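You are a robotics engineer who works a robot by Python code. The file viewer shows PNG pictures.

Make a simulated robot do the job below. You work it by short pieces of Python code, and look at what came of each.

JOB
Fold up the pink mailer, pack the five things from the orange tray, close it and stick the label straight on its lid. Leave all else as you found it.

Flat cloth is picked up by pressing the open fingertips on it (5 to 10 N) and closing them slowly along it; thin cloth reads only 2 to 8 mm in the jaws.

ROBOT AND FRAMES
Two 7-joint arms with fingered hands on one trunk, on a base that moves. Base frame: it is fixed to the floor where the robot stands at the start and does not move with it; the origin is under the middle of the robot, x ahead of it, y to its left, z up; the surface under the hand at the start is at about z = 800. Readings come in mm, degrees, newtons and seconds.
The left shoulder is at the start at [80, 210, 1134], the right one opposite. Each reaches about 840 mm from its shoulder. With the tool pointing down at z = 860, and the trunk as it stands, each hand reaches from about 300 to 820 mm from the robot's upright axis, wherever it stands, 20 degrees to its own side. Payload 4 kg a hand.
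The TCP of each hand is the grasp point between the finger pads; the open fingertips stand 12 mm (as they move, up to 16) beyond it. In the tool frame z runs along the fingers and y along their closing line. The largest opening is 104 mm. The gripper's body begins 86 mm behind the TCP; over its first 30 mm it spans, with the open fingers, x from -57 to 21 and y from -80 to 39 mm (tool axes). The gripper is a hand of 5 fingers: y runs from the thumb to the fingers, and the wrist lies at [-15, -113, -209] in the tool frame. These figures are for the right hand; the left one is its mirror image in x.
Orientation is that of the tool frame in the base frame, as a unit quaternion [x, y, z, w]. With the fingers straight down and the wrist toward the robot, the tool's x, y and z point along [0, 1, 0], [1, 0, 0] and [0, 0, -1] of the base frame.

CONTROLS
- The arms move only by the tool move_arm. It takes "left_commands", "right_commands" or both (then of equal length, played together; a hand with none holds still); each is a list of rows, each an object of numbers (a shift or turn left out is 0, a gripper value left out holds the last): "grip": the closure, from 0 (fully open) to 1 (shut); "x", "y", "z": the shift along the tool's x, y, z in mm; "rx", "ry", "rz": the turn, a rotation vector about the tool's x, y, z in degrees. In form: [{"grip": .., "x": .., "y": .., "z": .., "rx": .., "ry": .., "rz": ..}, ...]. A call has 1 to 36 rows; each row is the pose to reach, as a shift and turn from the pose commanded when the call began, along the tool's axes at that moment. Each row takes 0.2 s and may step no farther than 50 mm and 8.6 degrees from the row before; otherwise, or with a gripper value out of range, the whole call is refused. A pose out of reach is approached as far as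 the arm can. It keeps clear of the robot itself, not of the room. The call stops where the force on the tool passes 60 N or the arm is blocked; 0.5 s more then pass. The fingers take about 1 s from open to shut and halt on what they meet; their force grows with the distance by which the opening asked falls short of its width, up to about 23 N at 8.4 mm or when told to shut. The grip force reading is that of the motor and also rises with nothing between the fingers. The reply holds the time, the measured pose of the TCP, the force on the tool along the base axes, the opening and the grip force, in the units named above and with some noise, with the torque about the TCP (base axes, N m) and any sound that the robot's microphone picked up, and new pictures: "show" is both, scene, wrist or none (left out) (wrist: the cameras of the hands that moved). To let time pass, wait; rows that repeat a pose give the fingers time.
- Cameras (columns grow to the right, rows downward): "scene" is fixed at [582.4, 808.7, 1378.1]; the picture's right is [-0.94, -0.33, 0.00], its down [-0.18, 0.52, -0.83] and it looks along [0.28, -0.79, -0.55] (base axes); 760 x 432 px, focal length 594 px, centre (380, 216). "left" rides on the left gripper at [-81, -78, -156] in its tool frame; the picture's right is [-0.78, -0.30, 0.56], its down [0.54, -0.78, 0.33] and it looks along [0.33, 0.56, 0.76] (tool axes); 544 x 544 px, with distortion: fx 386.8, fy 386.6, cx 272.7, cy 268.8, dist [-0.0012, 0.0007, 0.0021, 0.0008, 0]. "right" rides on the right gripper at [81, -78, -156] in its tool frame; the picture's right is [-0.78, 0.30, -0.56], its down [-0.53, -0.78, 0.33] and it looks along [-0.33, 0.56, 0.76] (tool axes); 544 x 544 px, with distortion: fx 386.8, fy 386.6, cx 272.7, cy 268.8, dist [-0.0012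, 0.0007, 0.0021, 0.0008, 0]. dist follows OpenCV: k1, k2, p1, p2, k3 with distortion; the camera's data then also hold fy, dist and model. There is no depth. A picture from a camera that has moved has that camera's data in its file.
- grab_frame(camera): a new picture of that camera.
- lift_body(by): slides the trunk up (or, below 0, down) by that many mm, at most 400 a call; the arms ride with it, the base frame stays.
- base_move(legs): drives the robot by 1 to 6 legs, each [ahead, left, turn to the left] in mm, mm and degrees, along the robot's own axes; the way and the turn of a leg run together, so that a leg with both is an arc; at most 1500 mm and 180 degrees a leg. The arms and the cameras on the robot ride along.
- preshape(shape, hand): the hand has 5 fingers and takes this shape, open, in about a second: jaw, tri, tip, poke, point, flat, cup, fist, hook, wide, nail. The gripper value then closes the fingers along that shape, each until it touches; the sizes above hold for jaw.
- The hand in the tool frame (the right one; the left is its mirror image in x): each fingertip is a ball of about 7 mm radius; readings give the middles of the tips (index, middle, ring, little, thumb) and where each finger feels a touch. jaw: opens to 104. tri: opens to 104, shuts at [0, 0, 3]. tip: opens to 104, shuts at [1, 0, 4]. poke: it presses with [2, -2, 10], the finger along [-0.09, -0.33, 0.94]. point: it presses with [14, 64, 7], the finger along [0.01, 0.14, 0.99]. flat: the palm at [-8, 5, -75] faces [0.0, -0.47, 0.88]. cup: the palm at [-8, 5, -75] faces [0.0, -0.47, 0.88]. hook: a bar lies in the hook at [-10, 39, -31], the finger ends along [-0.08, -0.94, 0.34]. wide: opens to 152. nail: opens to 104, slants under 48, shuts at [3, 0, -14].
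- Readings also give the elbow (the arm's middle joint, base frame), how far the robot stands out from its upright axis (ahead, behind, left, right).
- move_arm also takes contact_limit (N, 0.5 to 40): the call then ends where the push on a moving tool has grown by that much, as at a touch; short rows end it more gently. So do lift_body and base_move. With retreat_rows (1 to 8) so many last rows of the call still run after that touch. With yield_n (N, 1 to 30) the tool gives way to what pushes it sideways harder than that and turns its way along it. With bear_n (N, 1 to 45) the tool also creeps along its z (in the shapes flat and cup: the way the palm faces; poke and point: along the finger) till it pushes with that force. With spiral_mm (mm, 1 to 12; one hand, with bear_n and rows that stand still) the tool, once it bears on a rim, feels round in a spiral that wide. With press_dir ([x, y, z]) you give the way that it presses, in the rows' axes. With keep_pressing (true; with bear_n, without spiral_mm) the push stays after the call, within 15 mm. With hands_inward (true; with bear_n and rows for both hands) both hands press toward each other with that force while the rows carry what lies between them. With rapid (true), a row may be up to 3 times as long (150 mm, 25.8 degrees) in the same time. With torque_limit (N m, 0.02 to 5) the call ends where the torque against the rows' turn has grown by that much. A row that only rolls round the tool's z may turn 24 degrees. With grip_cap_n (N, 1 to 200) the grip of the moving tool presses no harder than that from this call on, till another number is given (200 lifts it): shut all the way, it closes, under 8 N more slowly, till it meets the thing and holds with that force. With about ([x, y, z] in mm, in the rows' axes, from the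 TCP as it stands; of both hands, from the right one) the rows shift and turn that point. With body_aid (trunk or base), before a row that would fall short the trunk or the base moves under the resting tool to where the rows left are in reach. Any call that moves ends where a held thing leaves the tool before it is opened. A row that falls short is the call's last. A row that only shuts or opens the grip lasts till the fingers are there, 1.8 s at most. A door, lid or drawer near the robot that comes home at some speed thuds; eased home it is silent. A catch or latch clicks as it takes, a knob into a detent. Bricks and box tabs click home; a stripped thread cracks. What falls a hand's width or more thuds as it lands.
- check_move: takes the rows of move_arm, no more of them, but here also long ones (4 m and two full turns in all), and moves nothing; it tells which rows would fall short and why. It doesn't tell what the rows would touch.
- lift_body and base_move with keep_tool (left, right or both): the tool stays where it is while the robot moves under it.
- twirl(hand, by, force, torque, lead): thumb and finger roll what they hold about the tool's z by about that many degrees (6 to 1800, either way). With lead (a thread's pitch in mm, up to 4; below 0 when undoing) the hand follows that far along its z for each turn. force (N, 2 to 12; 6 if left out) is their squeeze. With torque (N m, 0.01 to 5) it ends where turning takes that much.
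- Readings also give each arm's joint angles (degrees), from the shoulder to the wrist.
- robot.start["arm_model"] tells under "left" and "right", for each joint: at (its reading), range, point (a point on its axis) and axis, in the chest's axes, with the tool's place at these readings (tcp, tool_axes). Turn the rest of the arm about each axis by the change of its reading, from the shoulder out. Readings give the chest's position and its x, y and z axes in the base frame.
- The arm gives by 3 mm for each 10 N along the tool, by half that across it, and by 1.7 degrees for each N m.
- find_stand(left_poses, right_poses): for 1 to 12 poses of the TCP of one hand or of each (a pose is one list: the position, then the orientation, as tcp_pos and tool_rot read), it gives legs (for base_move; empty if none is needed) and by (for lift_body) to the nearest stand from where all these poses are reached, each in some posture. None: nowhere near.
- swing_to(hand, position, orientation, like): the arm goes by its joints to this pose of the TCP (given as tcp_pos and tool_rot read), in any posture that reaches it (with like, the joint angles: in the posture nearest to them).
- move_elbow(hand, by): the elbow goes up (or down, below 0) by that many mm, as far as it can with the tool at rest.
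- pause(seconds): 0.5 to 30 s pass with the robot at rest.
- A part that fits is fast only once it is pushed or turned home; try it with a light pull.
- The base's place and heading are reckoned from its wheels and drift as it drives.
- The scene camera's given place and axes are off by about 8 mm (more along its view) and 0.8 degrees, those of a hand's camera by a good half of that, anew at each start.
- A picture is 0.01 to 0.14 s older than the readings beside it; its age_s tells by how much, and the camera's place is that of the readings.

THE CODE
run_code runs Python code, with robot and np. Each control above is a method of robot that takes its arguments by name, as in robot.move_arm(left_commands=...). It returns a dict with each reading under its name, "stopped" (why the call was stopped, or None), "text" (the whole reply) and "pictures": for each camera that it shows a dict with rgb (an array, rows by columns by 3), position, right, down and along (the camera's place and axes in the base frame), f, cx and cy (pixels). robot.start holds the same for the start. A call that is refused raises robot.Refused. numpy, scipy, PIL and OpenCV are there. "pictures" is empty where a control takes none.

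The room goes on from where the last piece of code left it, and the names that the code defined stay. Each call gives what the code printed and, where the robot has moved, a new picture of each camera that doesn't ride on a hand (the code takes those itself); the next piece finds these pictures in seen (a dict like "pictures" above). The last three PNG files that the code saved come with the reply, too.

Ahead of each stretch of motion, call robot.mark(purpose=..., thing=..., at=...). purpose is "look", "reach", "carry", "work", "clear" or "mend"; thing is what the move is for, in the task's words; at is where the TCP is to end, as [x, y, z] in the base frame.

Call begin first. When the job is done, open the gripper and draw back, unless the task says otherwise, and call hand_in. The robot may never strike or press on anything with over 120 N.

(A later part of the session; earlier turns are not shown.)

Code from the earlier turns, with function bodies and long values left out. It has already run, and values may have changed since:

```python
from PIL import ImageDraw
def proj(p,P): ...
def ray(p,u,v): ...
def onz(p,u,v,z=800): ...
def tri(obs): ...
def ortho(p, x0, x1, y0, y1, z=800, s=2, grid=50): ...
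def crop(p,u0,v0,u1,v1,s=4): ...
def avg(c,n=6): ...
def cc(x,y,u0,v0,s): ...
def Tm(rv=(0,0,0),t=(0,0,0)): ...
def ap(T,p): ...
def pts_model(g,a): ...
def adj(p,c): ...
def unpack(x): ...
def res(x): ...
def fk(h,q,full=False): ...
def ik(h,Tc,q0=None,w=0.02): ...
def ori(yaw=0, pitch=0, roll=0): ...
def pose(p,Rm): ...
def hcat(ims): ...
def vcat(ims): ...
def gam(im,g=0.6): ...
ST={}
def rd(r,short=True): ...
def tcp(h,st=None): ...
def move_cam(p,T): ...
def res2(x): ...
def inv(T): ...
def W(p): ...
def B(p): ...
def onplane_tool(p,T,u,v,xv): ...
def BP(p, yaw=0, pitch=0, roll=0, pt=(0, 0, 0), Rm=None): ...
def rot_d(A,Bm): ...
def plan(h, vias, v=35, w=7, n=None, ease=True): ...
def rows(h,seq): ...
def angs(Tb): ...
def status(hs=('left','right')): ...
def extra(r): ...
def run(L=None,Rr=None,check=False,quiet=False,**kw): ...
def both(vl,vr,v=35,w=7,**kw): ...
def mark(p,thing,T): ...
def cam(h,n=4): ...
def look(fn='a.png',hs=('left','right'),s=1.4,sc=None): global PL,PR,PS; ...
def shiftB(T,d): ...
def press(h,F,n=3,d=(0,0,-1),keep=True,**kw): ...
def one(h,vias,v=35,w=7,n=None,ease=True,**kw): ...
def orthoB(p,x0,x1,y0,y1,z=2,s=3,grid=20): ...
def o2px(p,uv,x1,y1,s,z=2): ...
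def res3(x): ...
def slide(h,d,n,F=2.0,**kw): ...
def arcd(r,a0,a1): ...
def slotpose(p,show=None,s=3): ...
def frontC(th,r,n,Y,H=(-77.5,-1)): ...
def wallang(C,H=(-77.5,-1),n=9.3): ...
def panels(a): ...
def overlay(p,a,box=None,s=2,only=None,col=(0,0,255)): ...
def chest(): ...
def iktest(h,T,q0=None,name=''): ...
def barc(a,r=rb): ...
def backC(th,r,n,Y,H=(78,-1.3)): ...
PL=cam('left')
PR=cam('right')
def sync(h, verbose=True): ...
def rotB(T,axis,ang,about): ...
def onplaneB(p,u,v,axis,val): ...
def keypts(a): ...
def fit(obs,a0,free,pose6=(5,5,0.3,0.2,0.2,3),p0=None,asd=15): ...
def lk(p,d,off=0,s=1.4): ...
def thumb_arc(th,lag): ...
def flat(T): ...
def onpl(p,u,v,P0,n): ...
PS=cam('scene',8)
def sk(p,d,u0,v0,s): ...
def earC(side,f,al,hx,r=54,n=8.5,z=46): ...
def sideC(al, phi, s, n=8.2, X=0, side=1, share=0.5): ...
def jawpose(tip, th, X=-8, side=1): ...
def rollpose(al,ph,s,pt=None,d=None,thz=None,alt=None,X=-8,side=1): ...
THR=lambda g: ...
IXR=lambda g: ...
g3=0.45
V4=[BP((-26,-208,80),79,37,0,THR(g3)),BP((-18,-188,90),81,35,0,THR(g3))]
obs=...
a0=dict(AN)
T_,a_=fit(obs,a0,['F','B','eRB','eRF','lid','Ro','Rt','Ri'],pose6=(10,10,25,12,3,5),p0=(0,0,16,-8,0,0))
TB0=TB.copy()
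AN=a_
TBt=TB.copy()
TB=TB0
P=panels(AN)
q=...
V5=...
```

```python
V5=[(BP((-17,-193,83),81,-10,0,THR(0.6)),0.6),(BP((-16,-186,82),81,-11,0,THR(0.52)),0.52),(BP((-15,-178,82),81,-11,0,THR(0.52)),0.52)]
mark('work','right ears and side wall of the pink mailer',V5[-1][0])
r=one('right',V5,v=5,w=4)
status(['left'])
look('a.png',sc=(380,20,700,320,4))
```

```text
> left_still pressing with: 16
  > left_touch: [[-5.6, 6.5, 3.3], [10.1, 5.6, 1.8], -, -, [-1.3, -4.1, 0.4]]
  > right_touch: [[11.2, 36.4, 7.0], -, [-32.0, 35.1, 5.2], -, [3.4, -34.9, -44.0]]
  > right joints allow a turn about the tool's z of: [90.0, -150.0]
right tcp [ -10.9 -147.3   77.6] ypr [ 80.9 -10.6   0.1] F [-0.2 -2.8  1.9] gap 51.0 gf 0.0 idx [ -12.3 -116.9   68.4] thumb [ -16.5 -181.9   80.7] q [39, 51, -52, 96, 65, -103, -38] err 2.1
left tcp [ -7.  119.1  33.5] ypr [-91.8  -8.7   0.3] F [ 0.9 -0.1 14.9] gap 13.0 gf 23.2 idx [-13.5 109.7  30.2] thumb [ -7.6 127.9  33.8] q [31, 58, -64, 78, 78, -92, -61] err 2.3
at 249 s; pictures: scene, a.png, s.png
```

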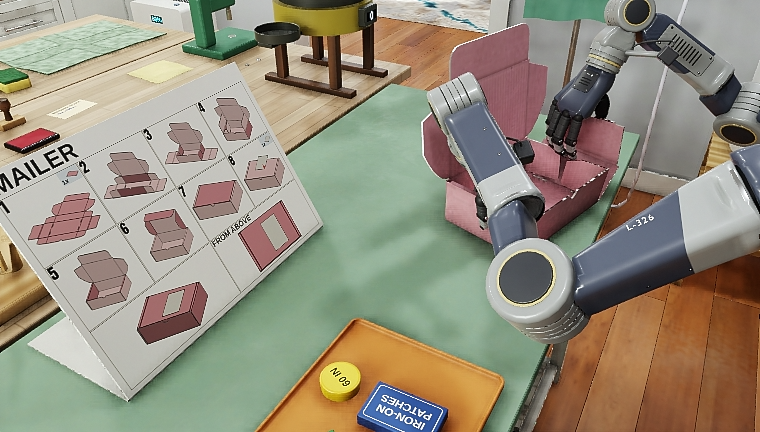

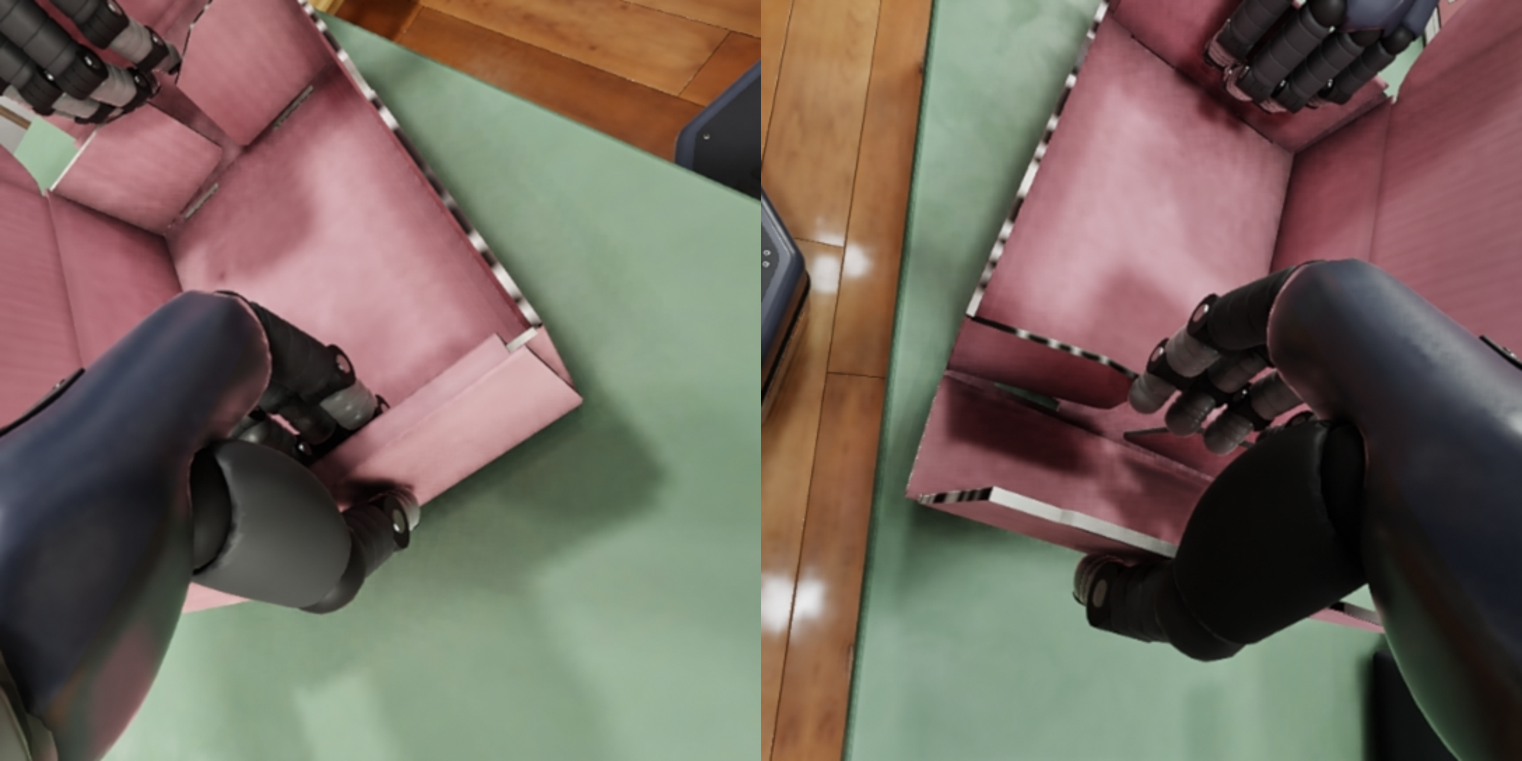

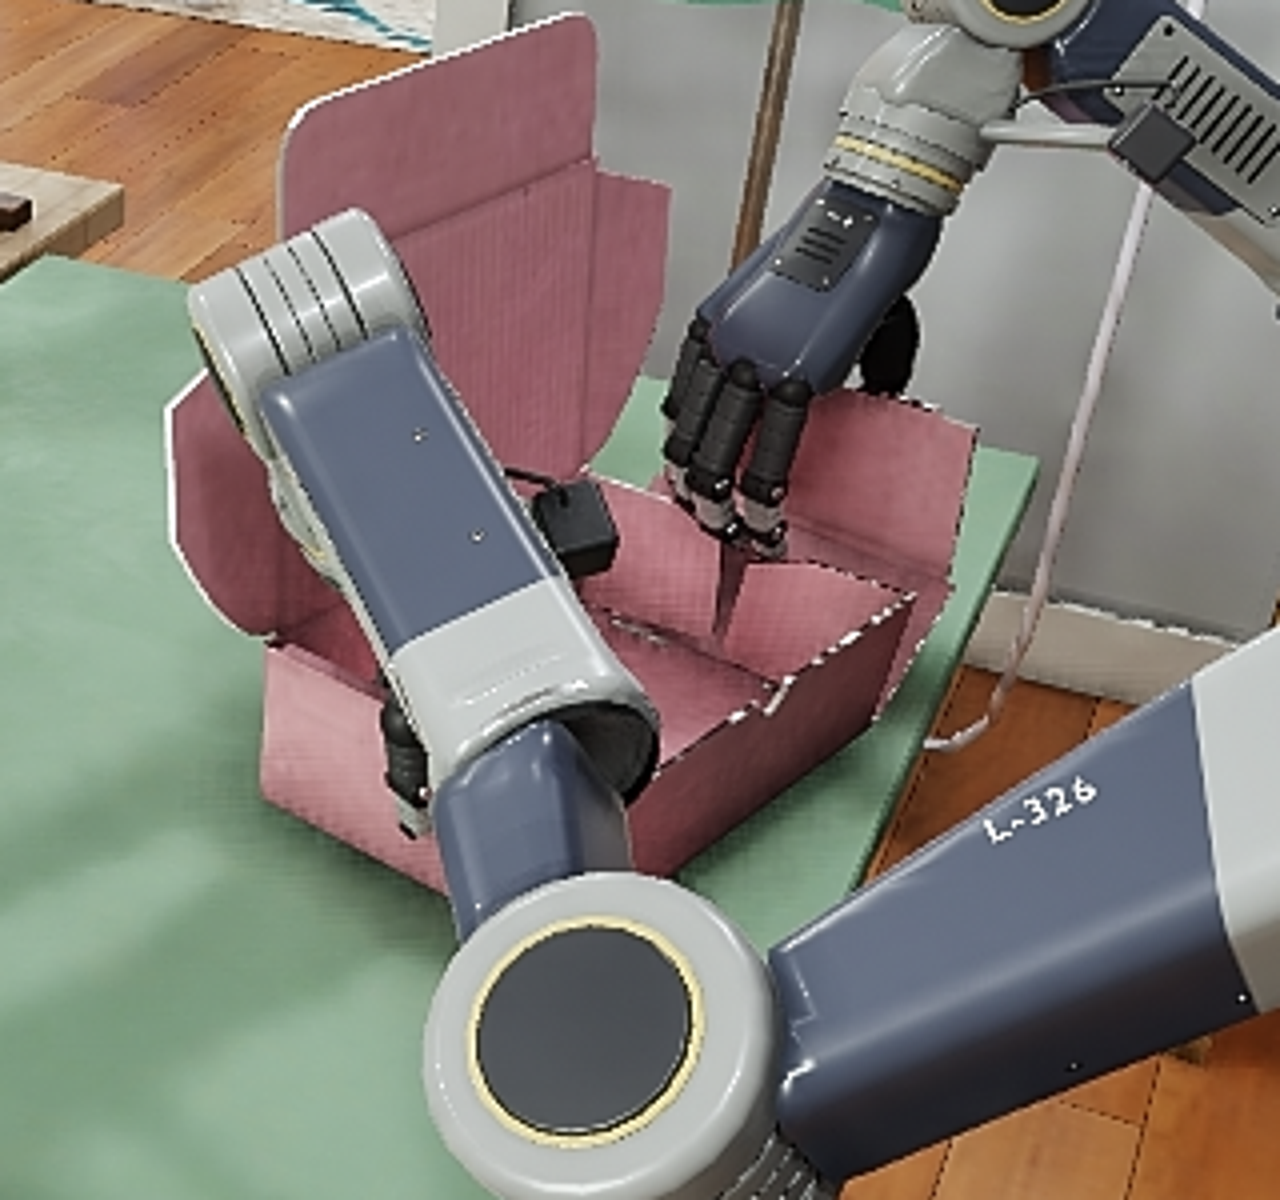

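```python
obs=lk(PR,dict(baseRF=(946,372),topRF=(971,315),outRF=(906,496),innRF=(993,491),lid0L=(1395,101)),761)+lk(PL,dict(s0RB=(218,184),s1RB=(185,218),s0RF=(275,126),s1RF=(313,85),e0LF=(541,328),ebRB=(221,149),e0RB=(52,190),ebRF=(232,141)))
obs+=sk(PS,dict(d1L=(166,410),lid1R=(597,158),d1R=(670,186),baseLB=(260,795),baseRF=(876,718),topRF=(913,595),outRF=(951,588),innRF=(979,430)),380,20,4)
a0=dict(AN); a0.update(Ro=42,Rt=27,Ri=27,eRB=90,eRF=95)
T_,a_=fit(obs,a0,['F','B','eRB','eRF','lid','Ro','Rt','Ri'],pose6=(10,10,3,2,1,5))
TB=TB@flat(T_); AN=a_; status()
gg=0.5
V6=[(BP((-19,-168,98),82,2,0,THR(gg)),gg)]
V6+=[(BP(sideC(al,ph,s,X=X,side=-1),yw,pt,0,THR(gg)),gg) for al,ph,s,X,yw,pt in[(66,45,36,-16,84,14),(80,45,37,-13,86,22),(90,52,37,-10,88,27),(90,75,35,-8,90,28)]]
for T,_ in V6: print(B(ap(T,THR(gg))))
r=one('right',V6,v=14,w=5,check=True)
```

```text
pose [ 1.1  0.  -1.7 -0.2 -0.1  0.7] angles {'F': 84.8, 'B': 85.5, 'eRB': 90.3, 'eRF': 95.9, 'lid': -1.7, 'Ro': 43.2, 'Rt': 26.6, 'Ri': 25.0} res px [3.  0.7 0.5 0.4 1.3 0.  0.1 0.5 1.3 0.6 1.  3.7 5.6 1.2 0.3 0.2 1.3 2.5 0.9 1.4 1.5]
left tcp [ -6.7 119.2  33.5] ypr [-92.4  -8.7   0.3] F [ 0.9 -0.1 14.9] gap 13.0 gf 23.2 idx [-13.3 109.8  30.2] thumb [ -7.2 127.9  33.8] q [31, 58, -64, 78, 78, -92, -61] err 2.3
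right tcp [ -13.6 -147.2   77.6] ypr [ 80.2 -10.6   0.1] F [-0.3 -2.8  1.9] gap 51.0 gf 0.0 idx [ -14.7 -116.7   68.4] thumb [ -19.6 -181.7   80.7] q [39, 51, -52, 96, 65, -103, -38] err 2.1
[ -19. -168.   98.]
[ -16.  -145.5  111.3]
[ -13.  -117.6  114.7]
[-10.  -93.8 109.5]
[ -8.  -85.1  96.5]
CHECK 12 every row is in reach
right fingertips at the last pose, as now bent (base frame): [[603.0, -119.0, 927.0], [619.0, -126.0, 928.0], [633.0, -135.0, 931.0], [644.0, -144.0, 943.0], [582.0, -174.0, 897.0]]
at 249 s; pictures: scene
```

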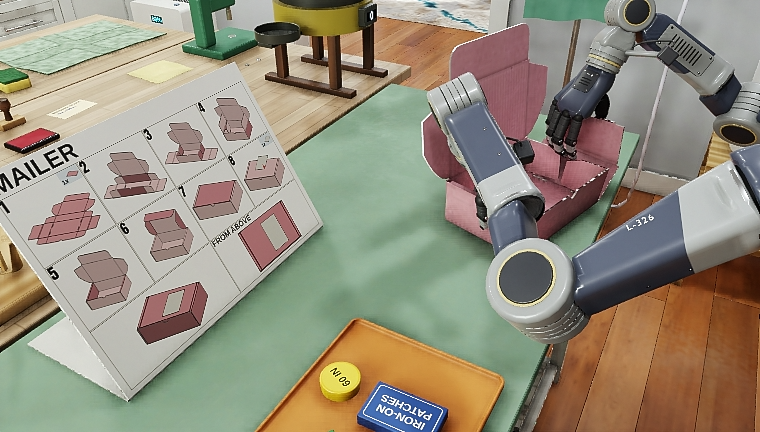

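```python
mark('work','right side wall of the pink mailer',V6[-1][0])
r=one('right',V6,v=13,w=5)
status(['left'])
look('a.png',sc=(380,20,700,320,4))
```

```text
> left_still pressing with: 16
  > left_touch: [[-5.5, 6.2, 1.4], [11.0, 4.8, 2.0], -, -, [-0.7, -4.1, -0.3]]
  > right_touch: [-, -, -, -, [5.5, -38.5, 12.1]]
  > right joints allow a turn about the tool's z of: [200.0, -130.0]
right tcp [ -6.3 -58.6 116.2] ypr [90.  27.7  0.1] F [-0.6 -2.1  1.9] gap 51.4 gf 0.0 idx [-11.8 -28.5 127.5] thumb [ -8.3 -87.9  98.2] q [36, 39, -40, 89, 88, -89, -58] err 3.3
left tcp [ -7.1 119.1  33.4] ypr [-92.4  -8.7   0.3] F [-0.5  0.3 15.2] gap 12.9 gf 23.1 idx [-12.  109.7  29.9] thumb [ -7.6 127.8  33.7] q [31, 58, -64, 78, 78, -92, -61] err 2.3
at 252 s; pictures: scene, a.png, s.png
```

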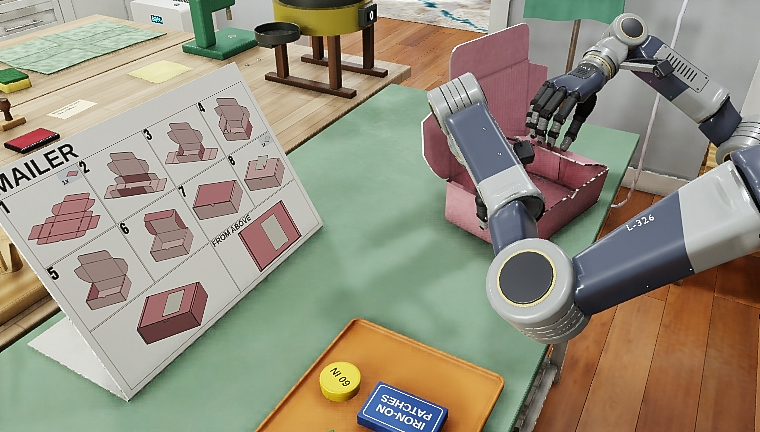

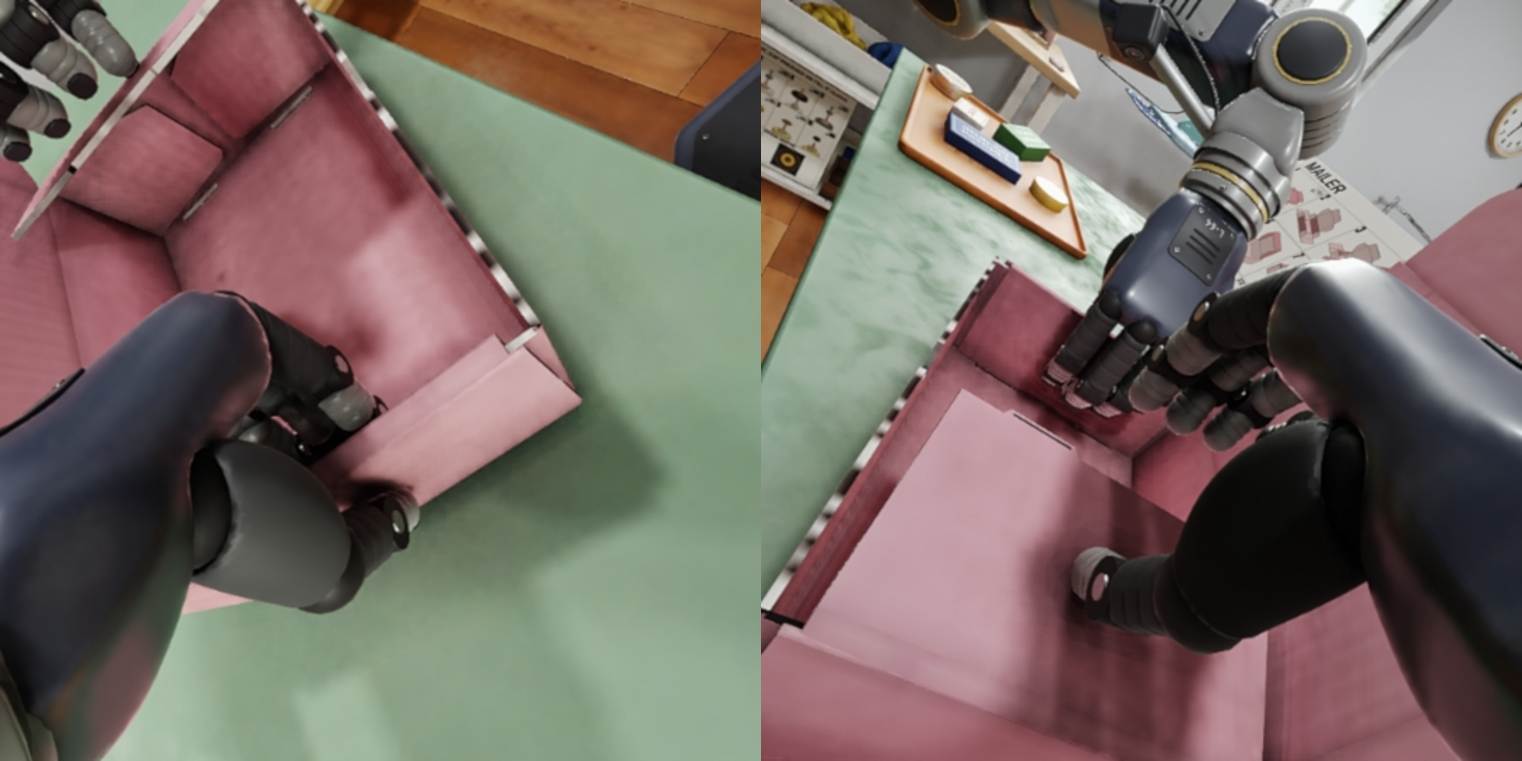

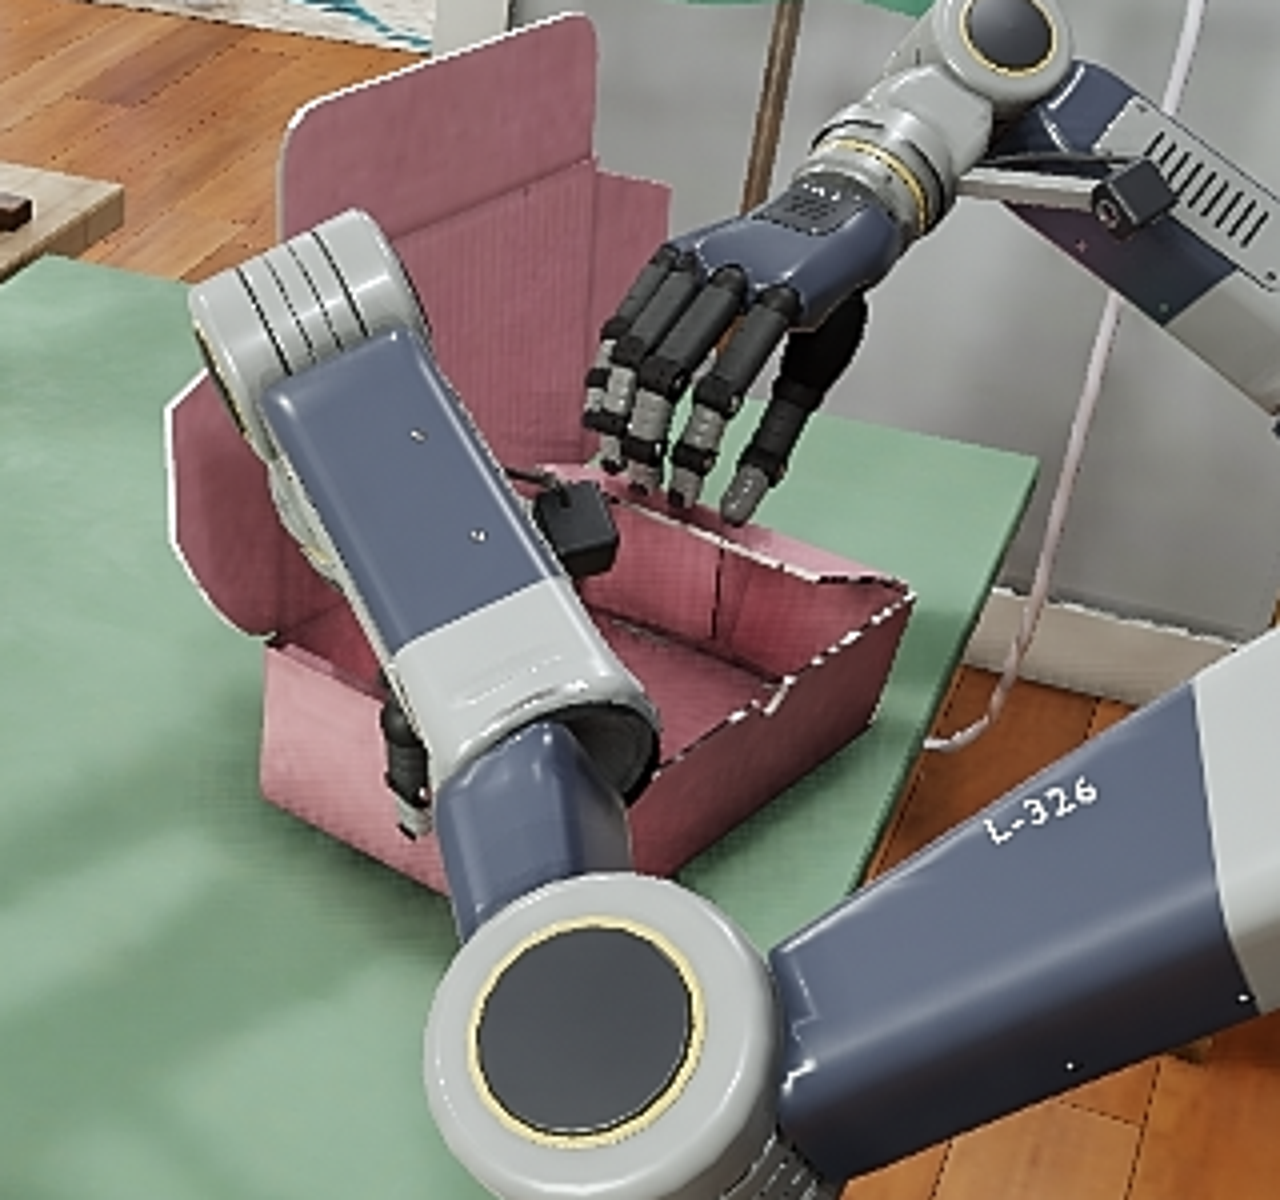

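```python
J=lambda a,b:jawpose(a,b,-8,-1)
V7=[J((61.3,107.3),(85.1,96.8)),J((60,99.5),(85.5,97.5)),J((63,95),(113,96)),J((65,91),(134,89)),J((67,78),(135,60)),J((72,57),(132,42)),J((81,42),(130,33)),J((88,34),(129.5,31))]
for T,g_ in V7: print(B(T[:3,3]),angs(inv(TB)@T),round(g_,2))
mark('work','right inner wall of the pink mailer',V7[3][0])
r=one('right',V7[:1],n=4,ease=False,quiet=True)
r=one('right',V7[1:4],v=8,w=5,ease=False)
look('a.png',sc=(380,20,700,320,4))
```

```text
[ -8.  -74.1 105.3] [90.  23.8  0. ] 0.89
[ -8.  -72.5 101.8] [90.   4.5  0. ] 0.9
[ -8.  -87.4  98.8] [90.  -1.1  0. ] 0.66
[ -8.  -99.1  93.3] [90.   1.7  0. ] 0.48
[  -8.  -101.4   72.3] [90.  14.8  0. ] 0.47
[  -8.  -102.3   52.8] [90. 14.  0.] 0.55
[  -8.  -105.6   40.8] [90.  10.4  0. ] 0.67
[  -8.  -108.5   35.8] [90.   4.1  0. ] 0.74
  > left_still pressing with: 16
  > left_touch: [[-6.6, 6.2, 3.0], [10.2, 5.3, 2.2], -, -, [-1.3, -4.7, 0.7]]
  > right_touch: [[9.3, 42.2, 9.6], [-7.5, 31.9, 11.2], -, -, -]
  > right joints allow a turn about the tool's z of: [100.0, -140.0]
right tcp [ -9.3 -99.8  92.9] ypr [89.9  1.9  0.1] F [ 0.2 -1.6  0.9] gap 54.0 gf 0.0 idx [-15.7 -58.2  92.1] thumb [  -9.9 -134.6   89.3] q [36, 50, -48, 92, 75, -98, -47] err 1.5
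at 255 s; pictures: scene, a.png, s.png
```

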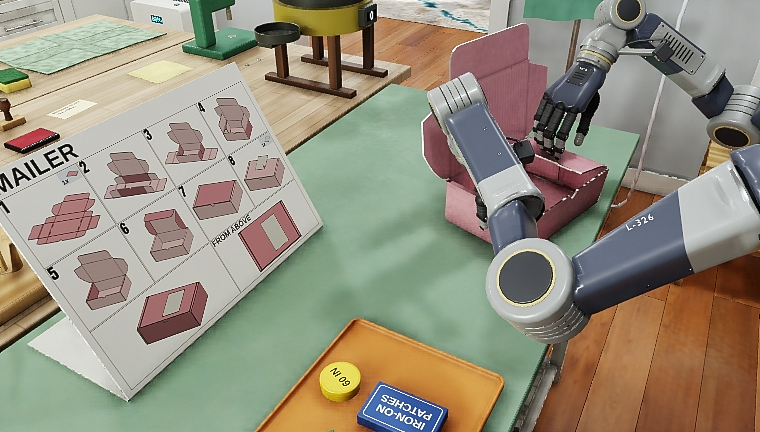

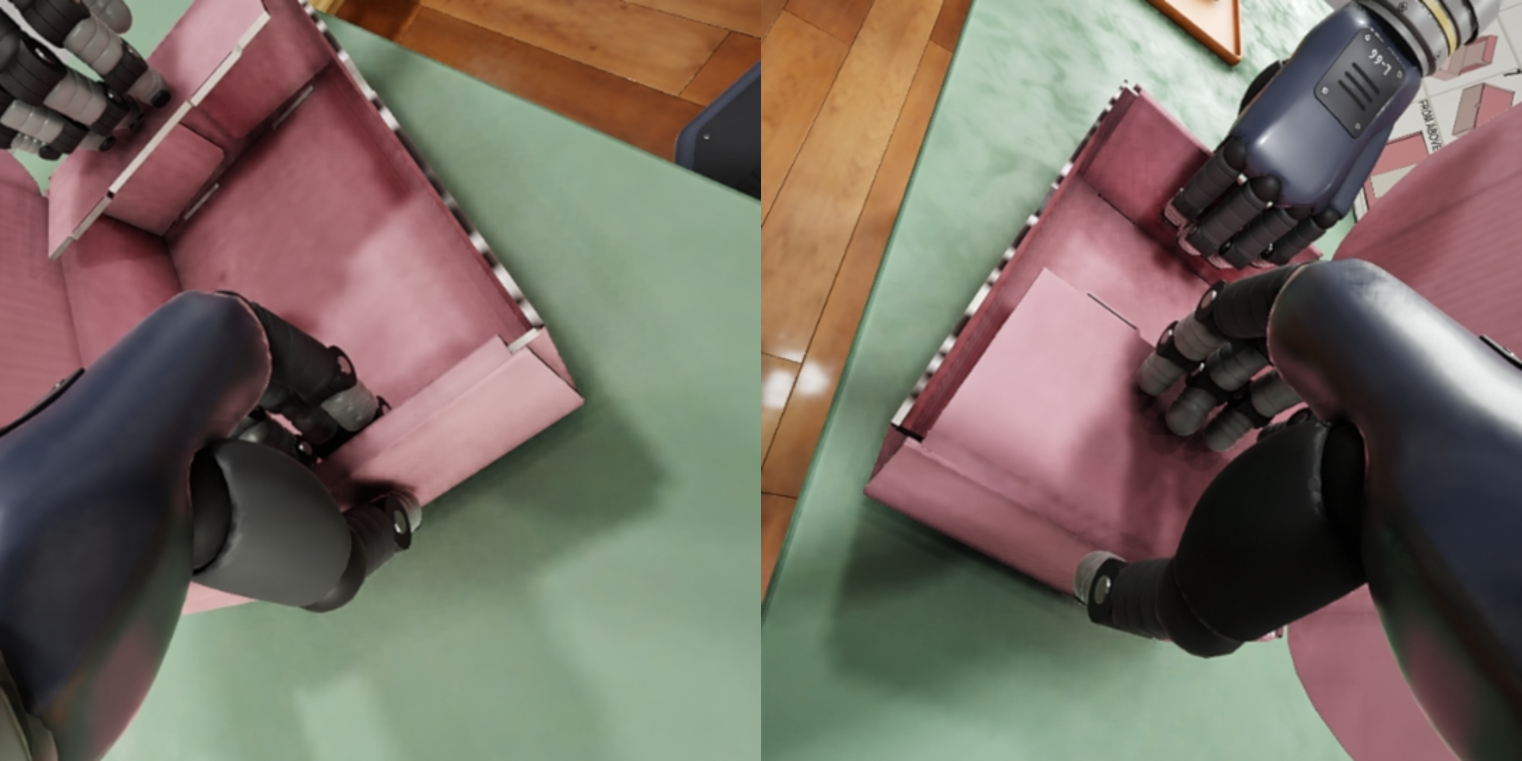

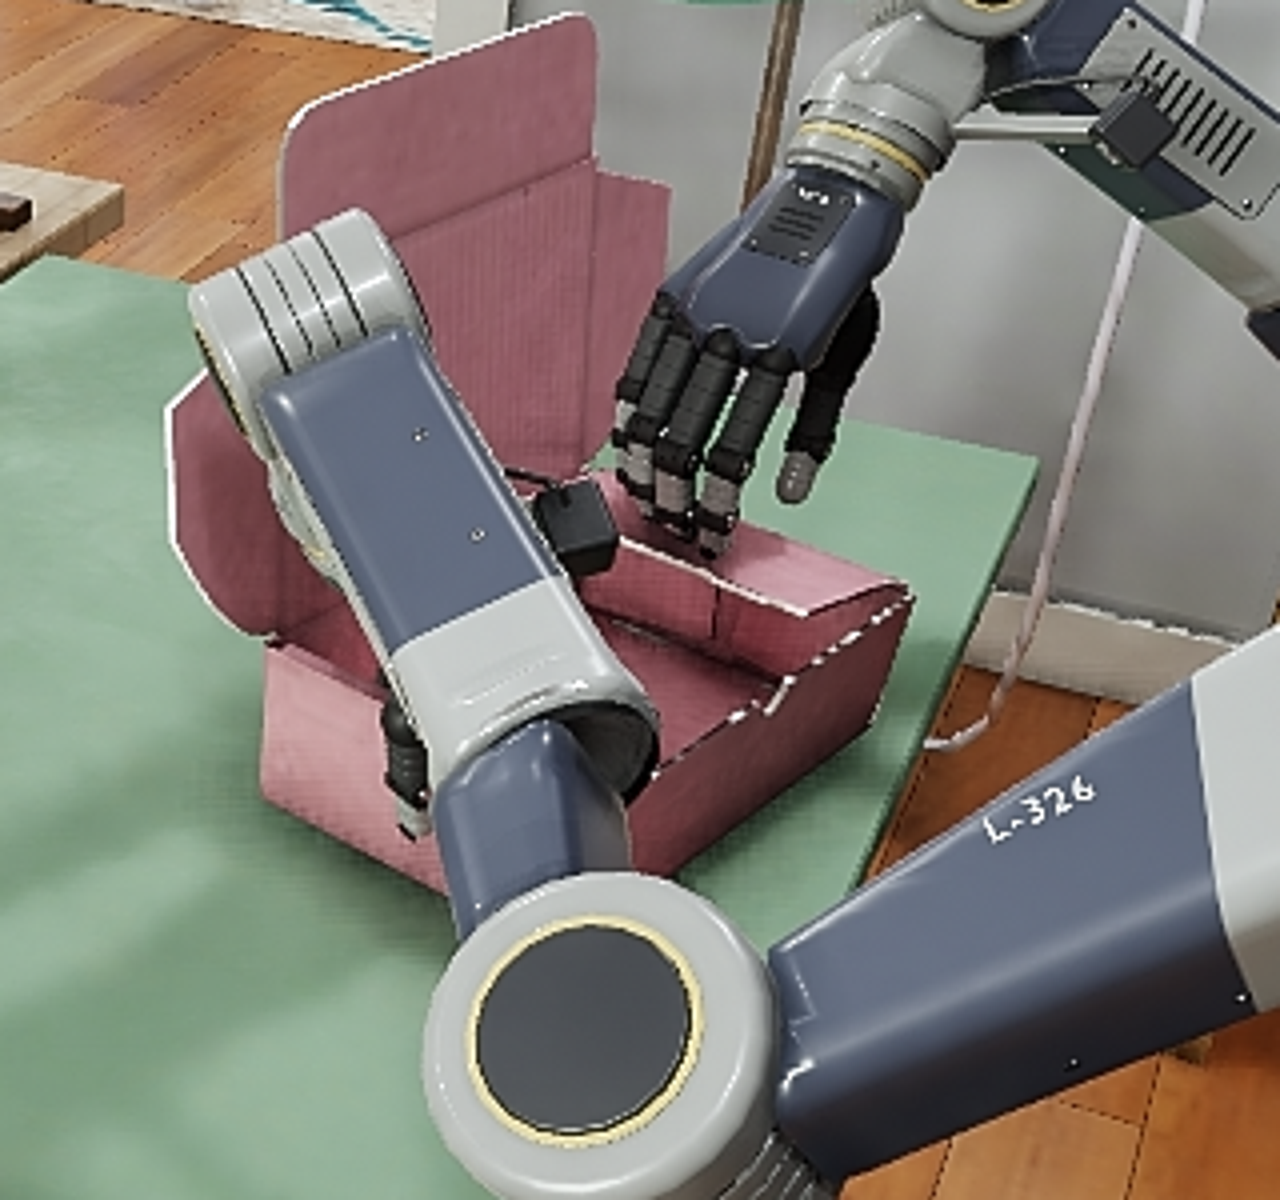

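```python
V8=V7[4:]+[(BP((-8,-113,31),90,7,0,(0,0,3)),0.9),(BP((-8,-117,31),90,13,0,(0,0,3)),1.0)]
mark('work','right inner wall of the pink mailer',V8[-1][0])
s=plan('right',V8,v=7,w=3.5); r=run(None,s+[s[-1]]*2)
status(['left']); print(ST['right_fingertips'])
look('a.png',sc=(380,20,700,320,4))
```

```text
> left_mean force: [-0.25, -3.18, 14.89]
  > left_still pressing with: 16
  > left_touch: [[-6.1, 5.0, 2.2], [10.3, 4.5, 1.4], -, -, [-1.4, -3.9, 0.6]]
  > right_mean force: [3.0, 4.13, 0.39]
  > right_touch: [[6.0, 16.4, 5.2], [-11.1, 16.0, 3.7], -, [-42.0, 14.6, -13.0], [1.0, -5.4, 2.7]]
  > right joints allow a turn about the tool's z of: [130.0, -130.0]
right tcp [  -9.  -117.4   33.6] ypr [90.1 13.1  0.2] F [0.3 5.  0.6] gap 22.5 gf 14.9 idx [-14.3 -96.4  34.3] thumb [ -10.1 -127.8   30.2] q [43, 37, -46, 87, 76, -94, -65] err 1.1
left tcp [ -6.6 118.8  33.3] ypr [-92.5  -8.4   0.3] F [ 1.6 -2.3 15.9] gap 11.9 gf 23.4 idx [-12.8 109.7  29.4] thumb [ -7.  128.6  32.6] q [31, 58, -64, 78, 78, -91, -60] err 2.8
[[5.3, 20.7, 4.1], [-10.4, 20.8, 3.7], [-27.1, 21.8, -0.4], [-42.2, 19.5, -12.0], [1.1, -10.9, 1.0]]
at 259 s; pictures: scene, a.png, s.png
```

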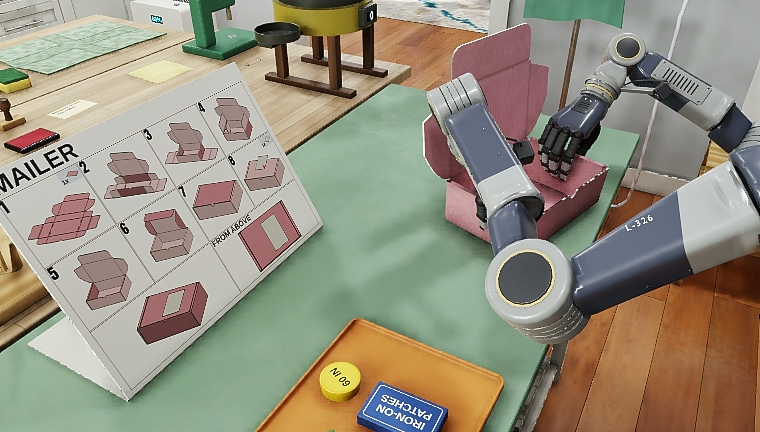

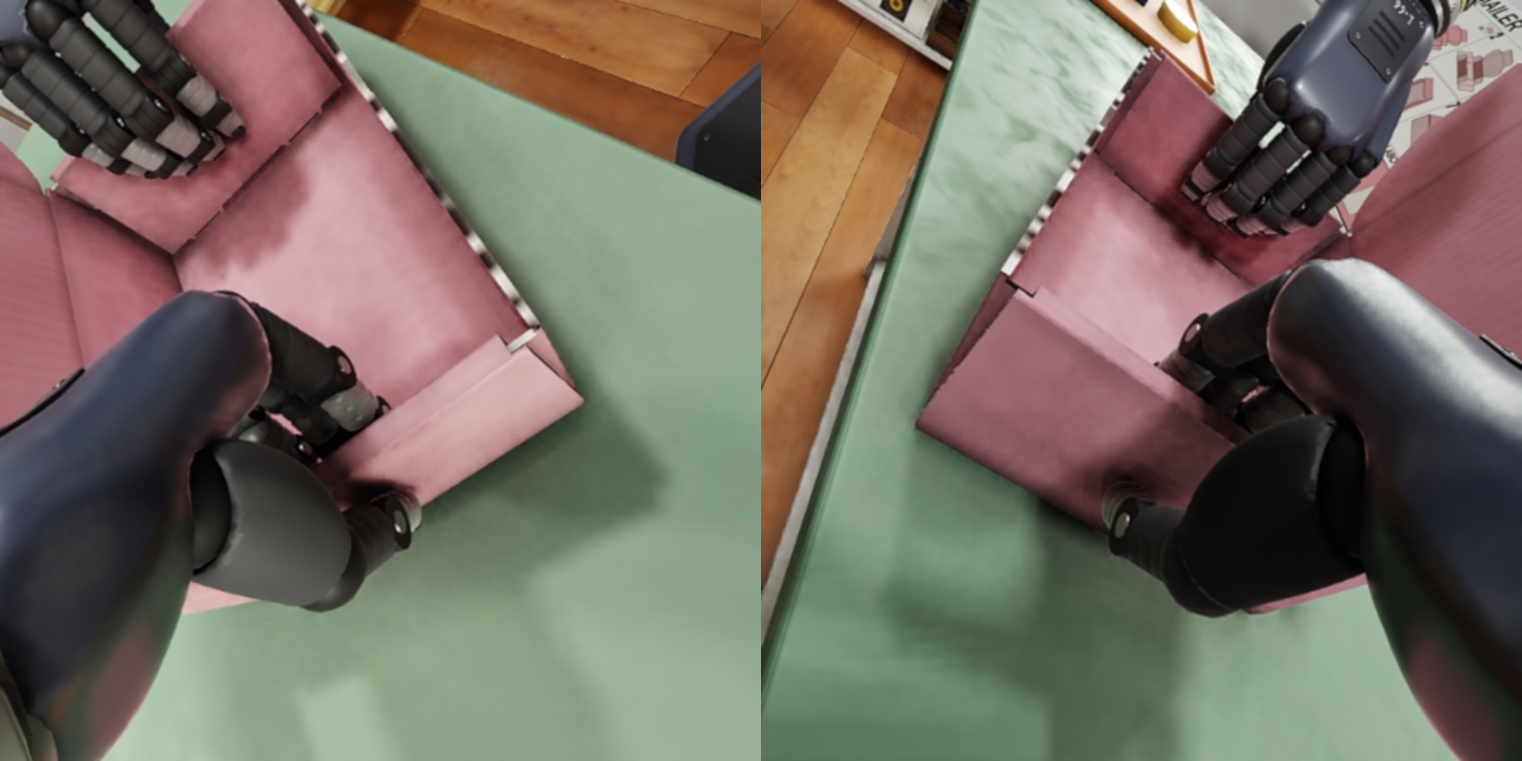

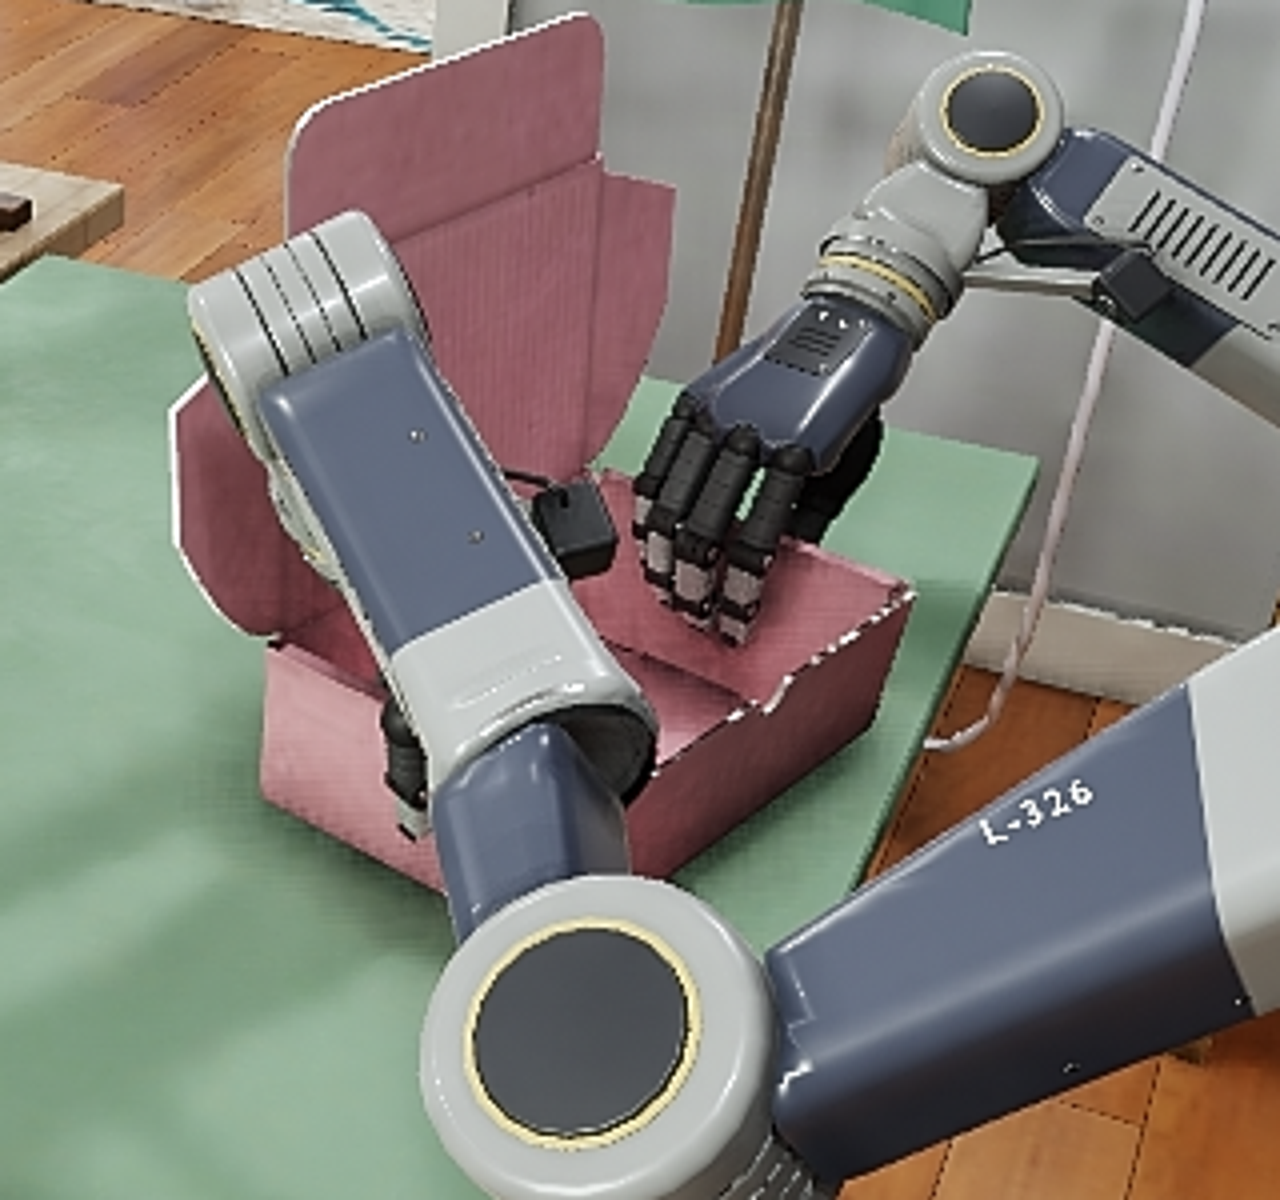

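```python
T=BP((-8,-116,32.5),90,22,0,(0,0,3))
mark('work','right inner wall of the pink mailer, tabs to slots',T)
s=plan('right',[T],n=4,ease=False); r=run(None,s+[s[-1]]*2,grip_cap_n=200)
status(['left']); print(ST['right_fingertips'])
look('a.png')
```

```text
> left_mean force: [0.15, -0.94, 14.82]
  > left_still pressing with: 16
  > left_touch: [[-5.5, 5.4, 1.3], [11.1, 4.7, 1.9], -, -, [-1.1, -5.4, 0.6]]
  > right_mean force: [-0.5, -0.24, 0.04]
  > right_touch: [[4.7, 10.2, 2.1], [-11.2, 10.7, 0.5], [-28.0, 12.1, -1.6], [-43.1, 14.7, -14.0], [1.4, -3.0, 1.6]]
  > right joints allow a turn about the tool's z of: [140.0, -120.0]
right tcp [  -8.1 -118.7   34.7] ypr [90.1 21.8 -0. ] F [-1.4 -1.4 -0.1] gap 17.3 gf 23.1 idx [ -12.7 -104.5   37.2] thumb [  -9.1 -125.    32.2] q [45, 34, -43, 84, 82, -94, -71] err 1.7
left tcp [ -7.3 117.6  34. ] ypr [-92.4  -8.5   0.2] F [ 0.9 -1.7 15.4] gap 12.3 gf 23.1 idx [-13.7 109.6  30.9] thumb [ -7.7 127.5  33.3] q [31, 58, -64, 78, 78, -92, -61] err 3.5
[[4.5, 14.1, 2.9], [-10.7, 16.2, 3.7], [-27.5, 17.1, -0.7], [-43.4, 20.5, -10.9], [1.0, -6.8, 0.0]]
at 261 s; pictures: scene, a.png
```

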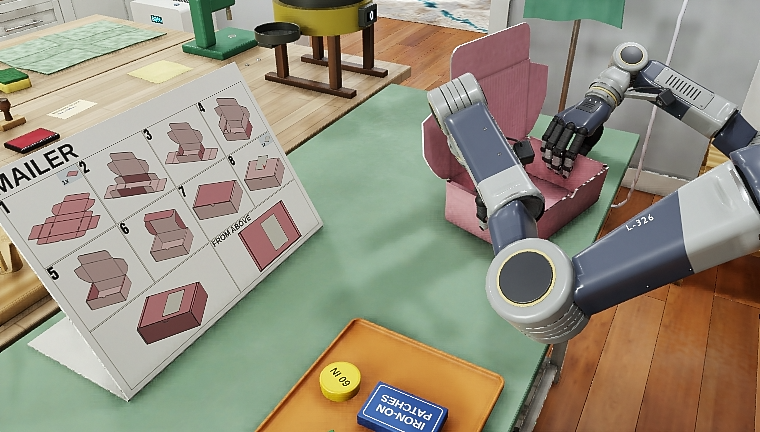

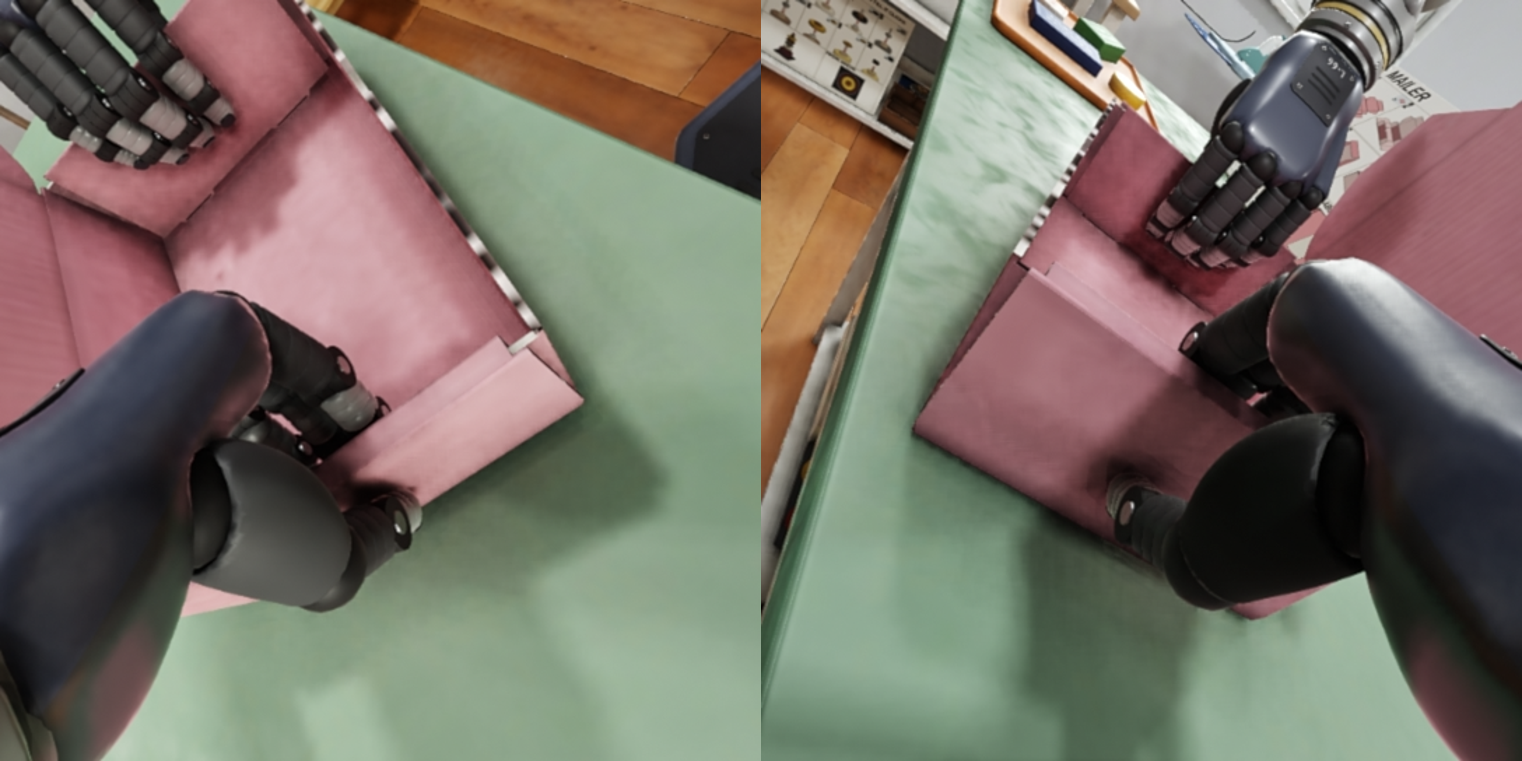

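```python
p=cam('left',8)
im=gam(crop(p,100,30,260,190,7),.7); d=ImageDraw.Draw(im)
for f in(-1,1):
    for y in(-111.6,-116.2):
        uv=(proj(p,W(np.array([[f*25,y,2.3],[f*57,y,2.3]])))-[100,30]+.5)*7
        for u,v in uv: d.ellipse([u-2,v-2,u+2,v+2],fill=(0,0,255))
im.save('a.png')
```

```text
at 261 s; pictures: a.png
```

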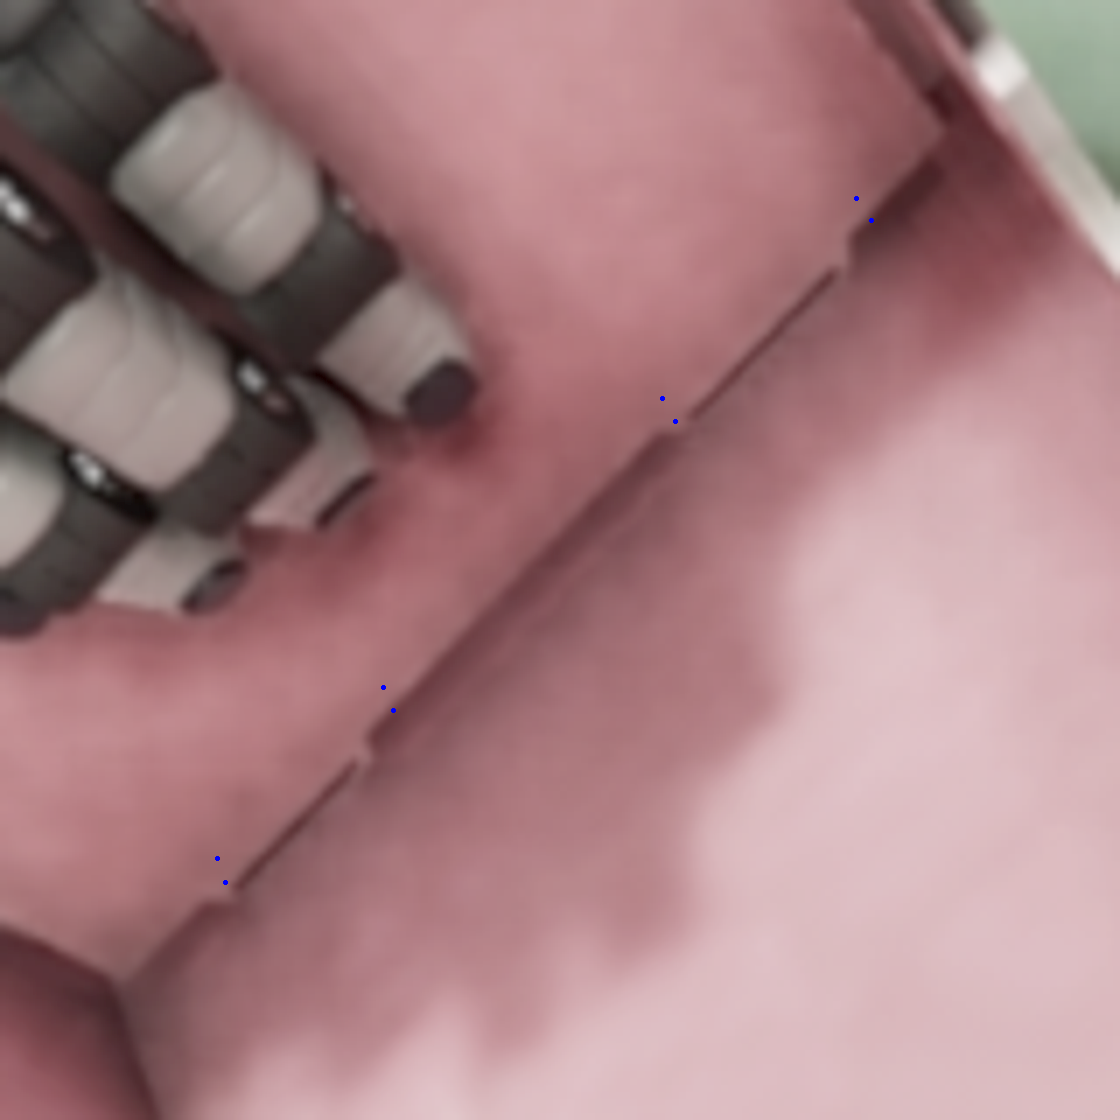

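```python
T=BP((-8,-119,33),90,27,0,(0,0,3))
mark('work','right inner wall of the pink mailer, tabs to slots',T)
s=plan('right',[T],n=3,ease=False); r=run(None,s+[s[-1]])
status(['left']); print(ST['right_fingertips'])
def tabs():
    p=cam('left',8)
    im=gam(crop(p,100,30,260,190,7),.7); d=ImageDraw.Draw(im)
    for f in(-1,1):
        for y in(-111.6,-116.2):
            uv=(proj(p,W(np.array([[f*25,y,2.3],[f*57,y,2.3]])))-[100,30]+.5)*7
            for u,v in uv: d.ellipse([u-2,v-2,u+2,v+2],fill=(0,0,255))
    im.save('a.png')
tabs()
```

```text
> left_still pressing with: 16
  > left_touch: [[-6.0, 4.6, 1.8], [10.1, 4.8, 2.3], -, -, [-0.8, -5.1, 0.6]]
  > right_touch: [[5.7, 9.0, 0.7], [-11.1, 10.0, -0.2], [-27.4, 10.8, -3.0], [-47.7, 23.3, -33.9], [1.3, -3.1, 2.5]]
  > right joints allow a turn about the tool's z of: [150.0, -120.0]
right tcp [  -8.8 -120.7   32.4] ypr [90.9 25.8  0. ] F [-1.5  4.   0.2] gap 16.4 gf 22.8 idx [ -15.7 -108.    35.4] thumb [  -9.3 -127.5   28.5] q [46, 34, -44, 81, 86, -94, -74] err 3.4
left tcp [ -7.2 117.5  33.9] ypr [-92.4  -8.5   0.2] F [ 0.6 -1.9 15.5] gap 12.3 gf 23.0 idx [-13.7 109.5  30.8] thumb [ -7.6 127.4  33.2] q [31, 58, -64, 78, 78, -92, -60] err 3.6
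[[6.7, 12.8, 2.9], [-10.9, 15.5, 1.9], [-27.2, 16.9, -1.3], [-41.4, 21.5, -12.0], [0.6, -7.8, 0.6]]
at 262 s; pictures: scene, a.png
```

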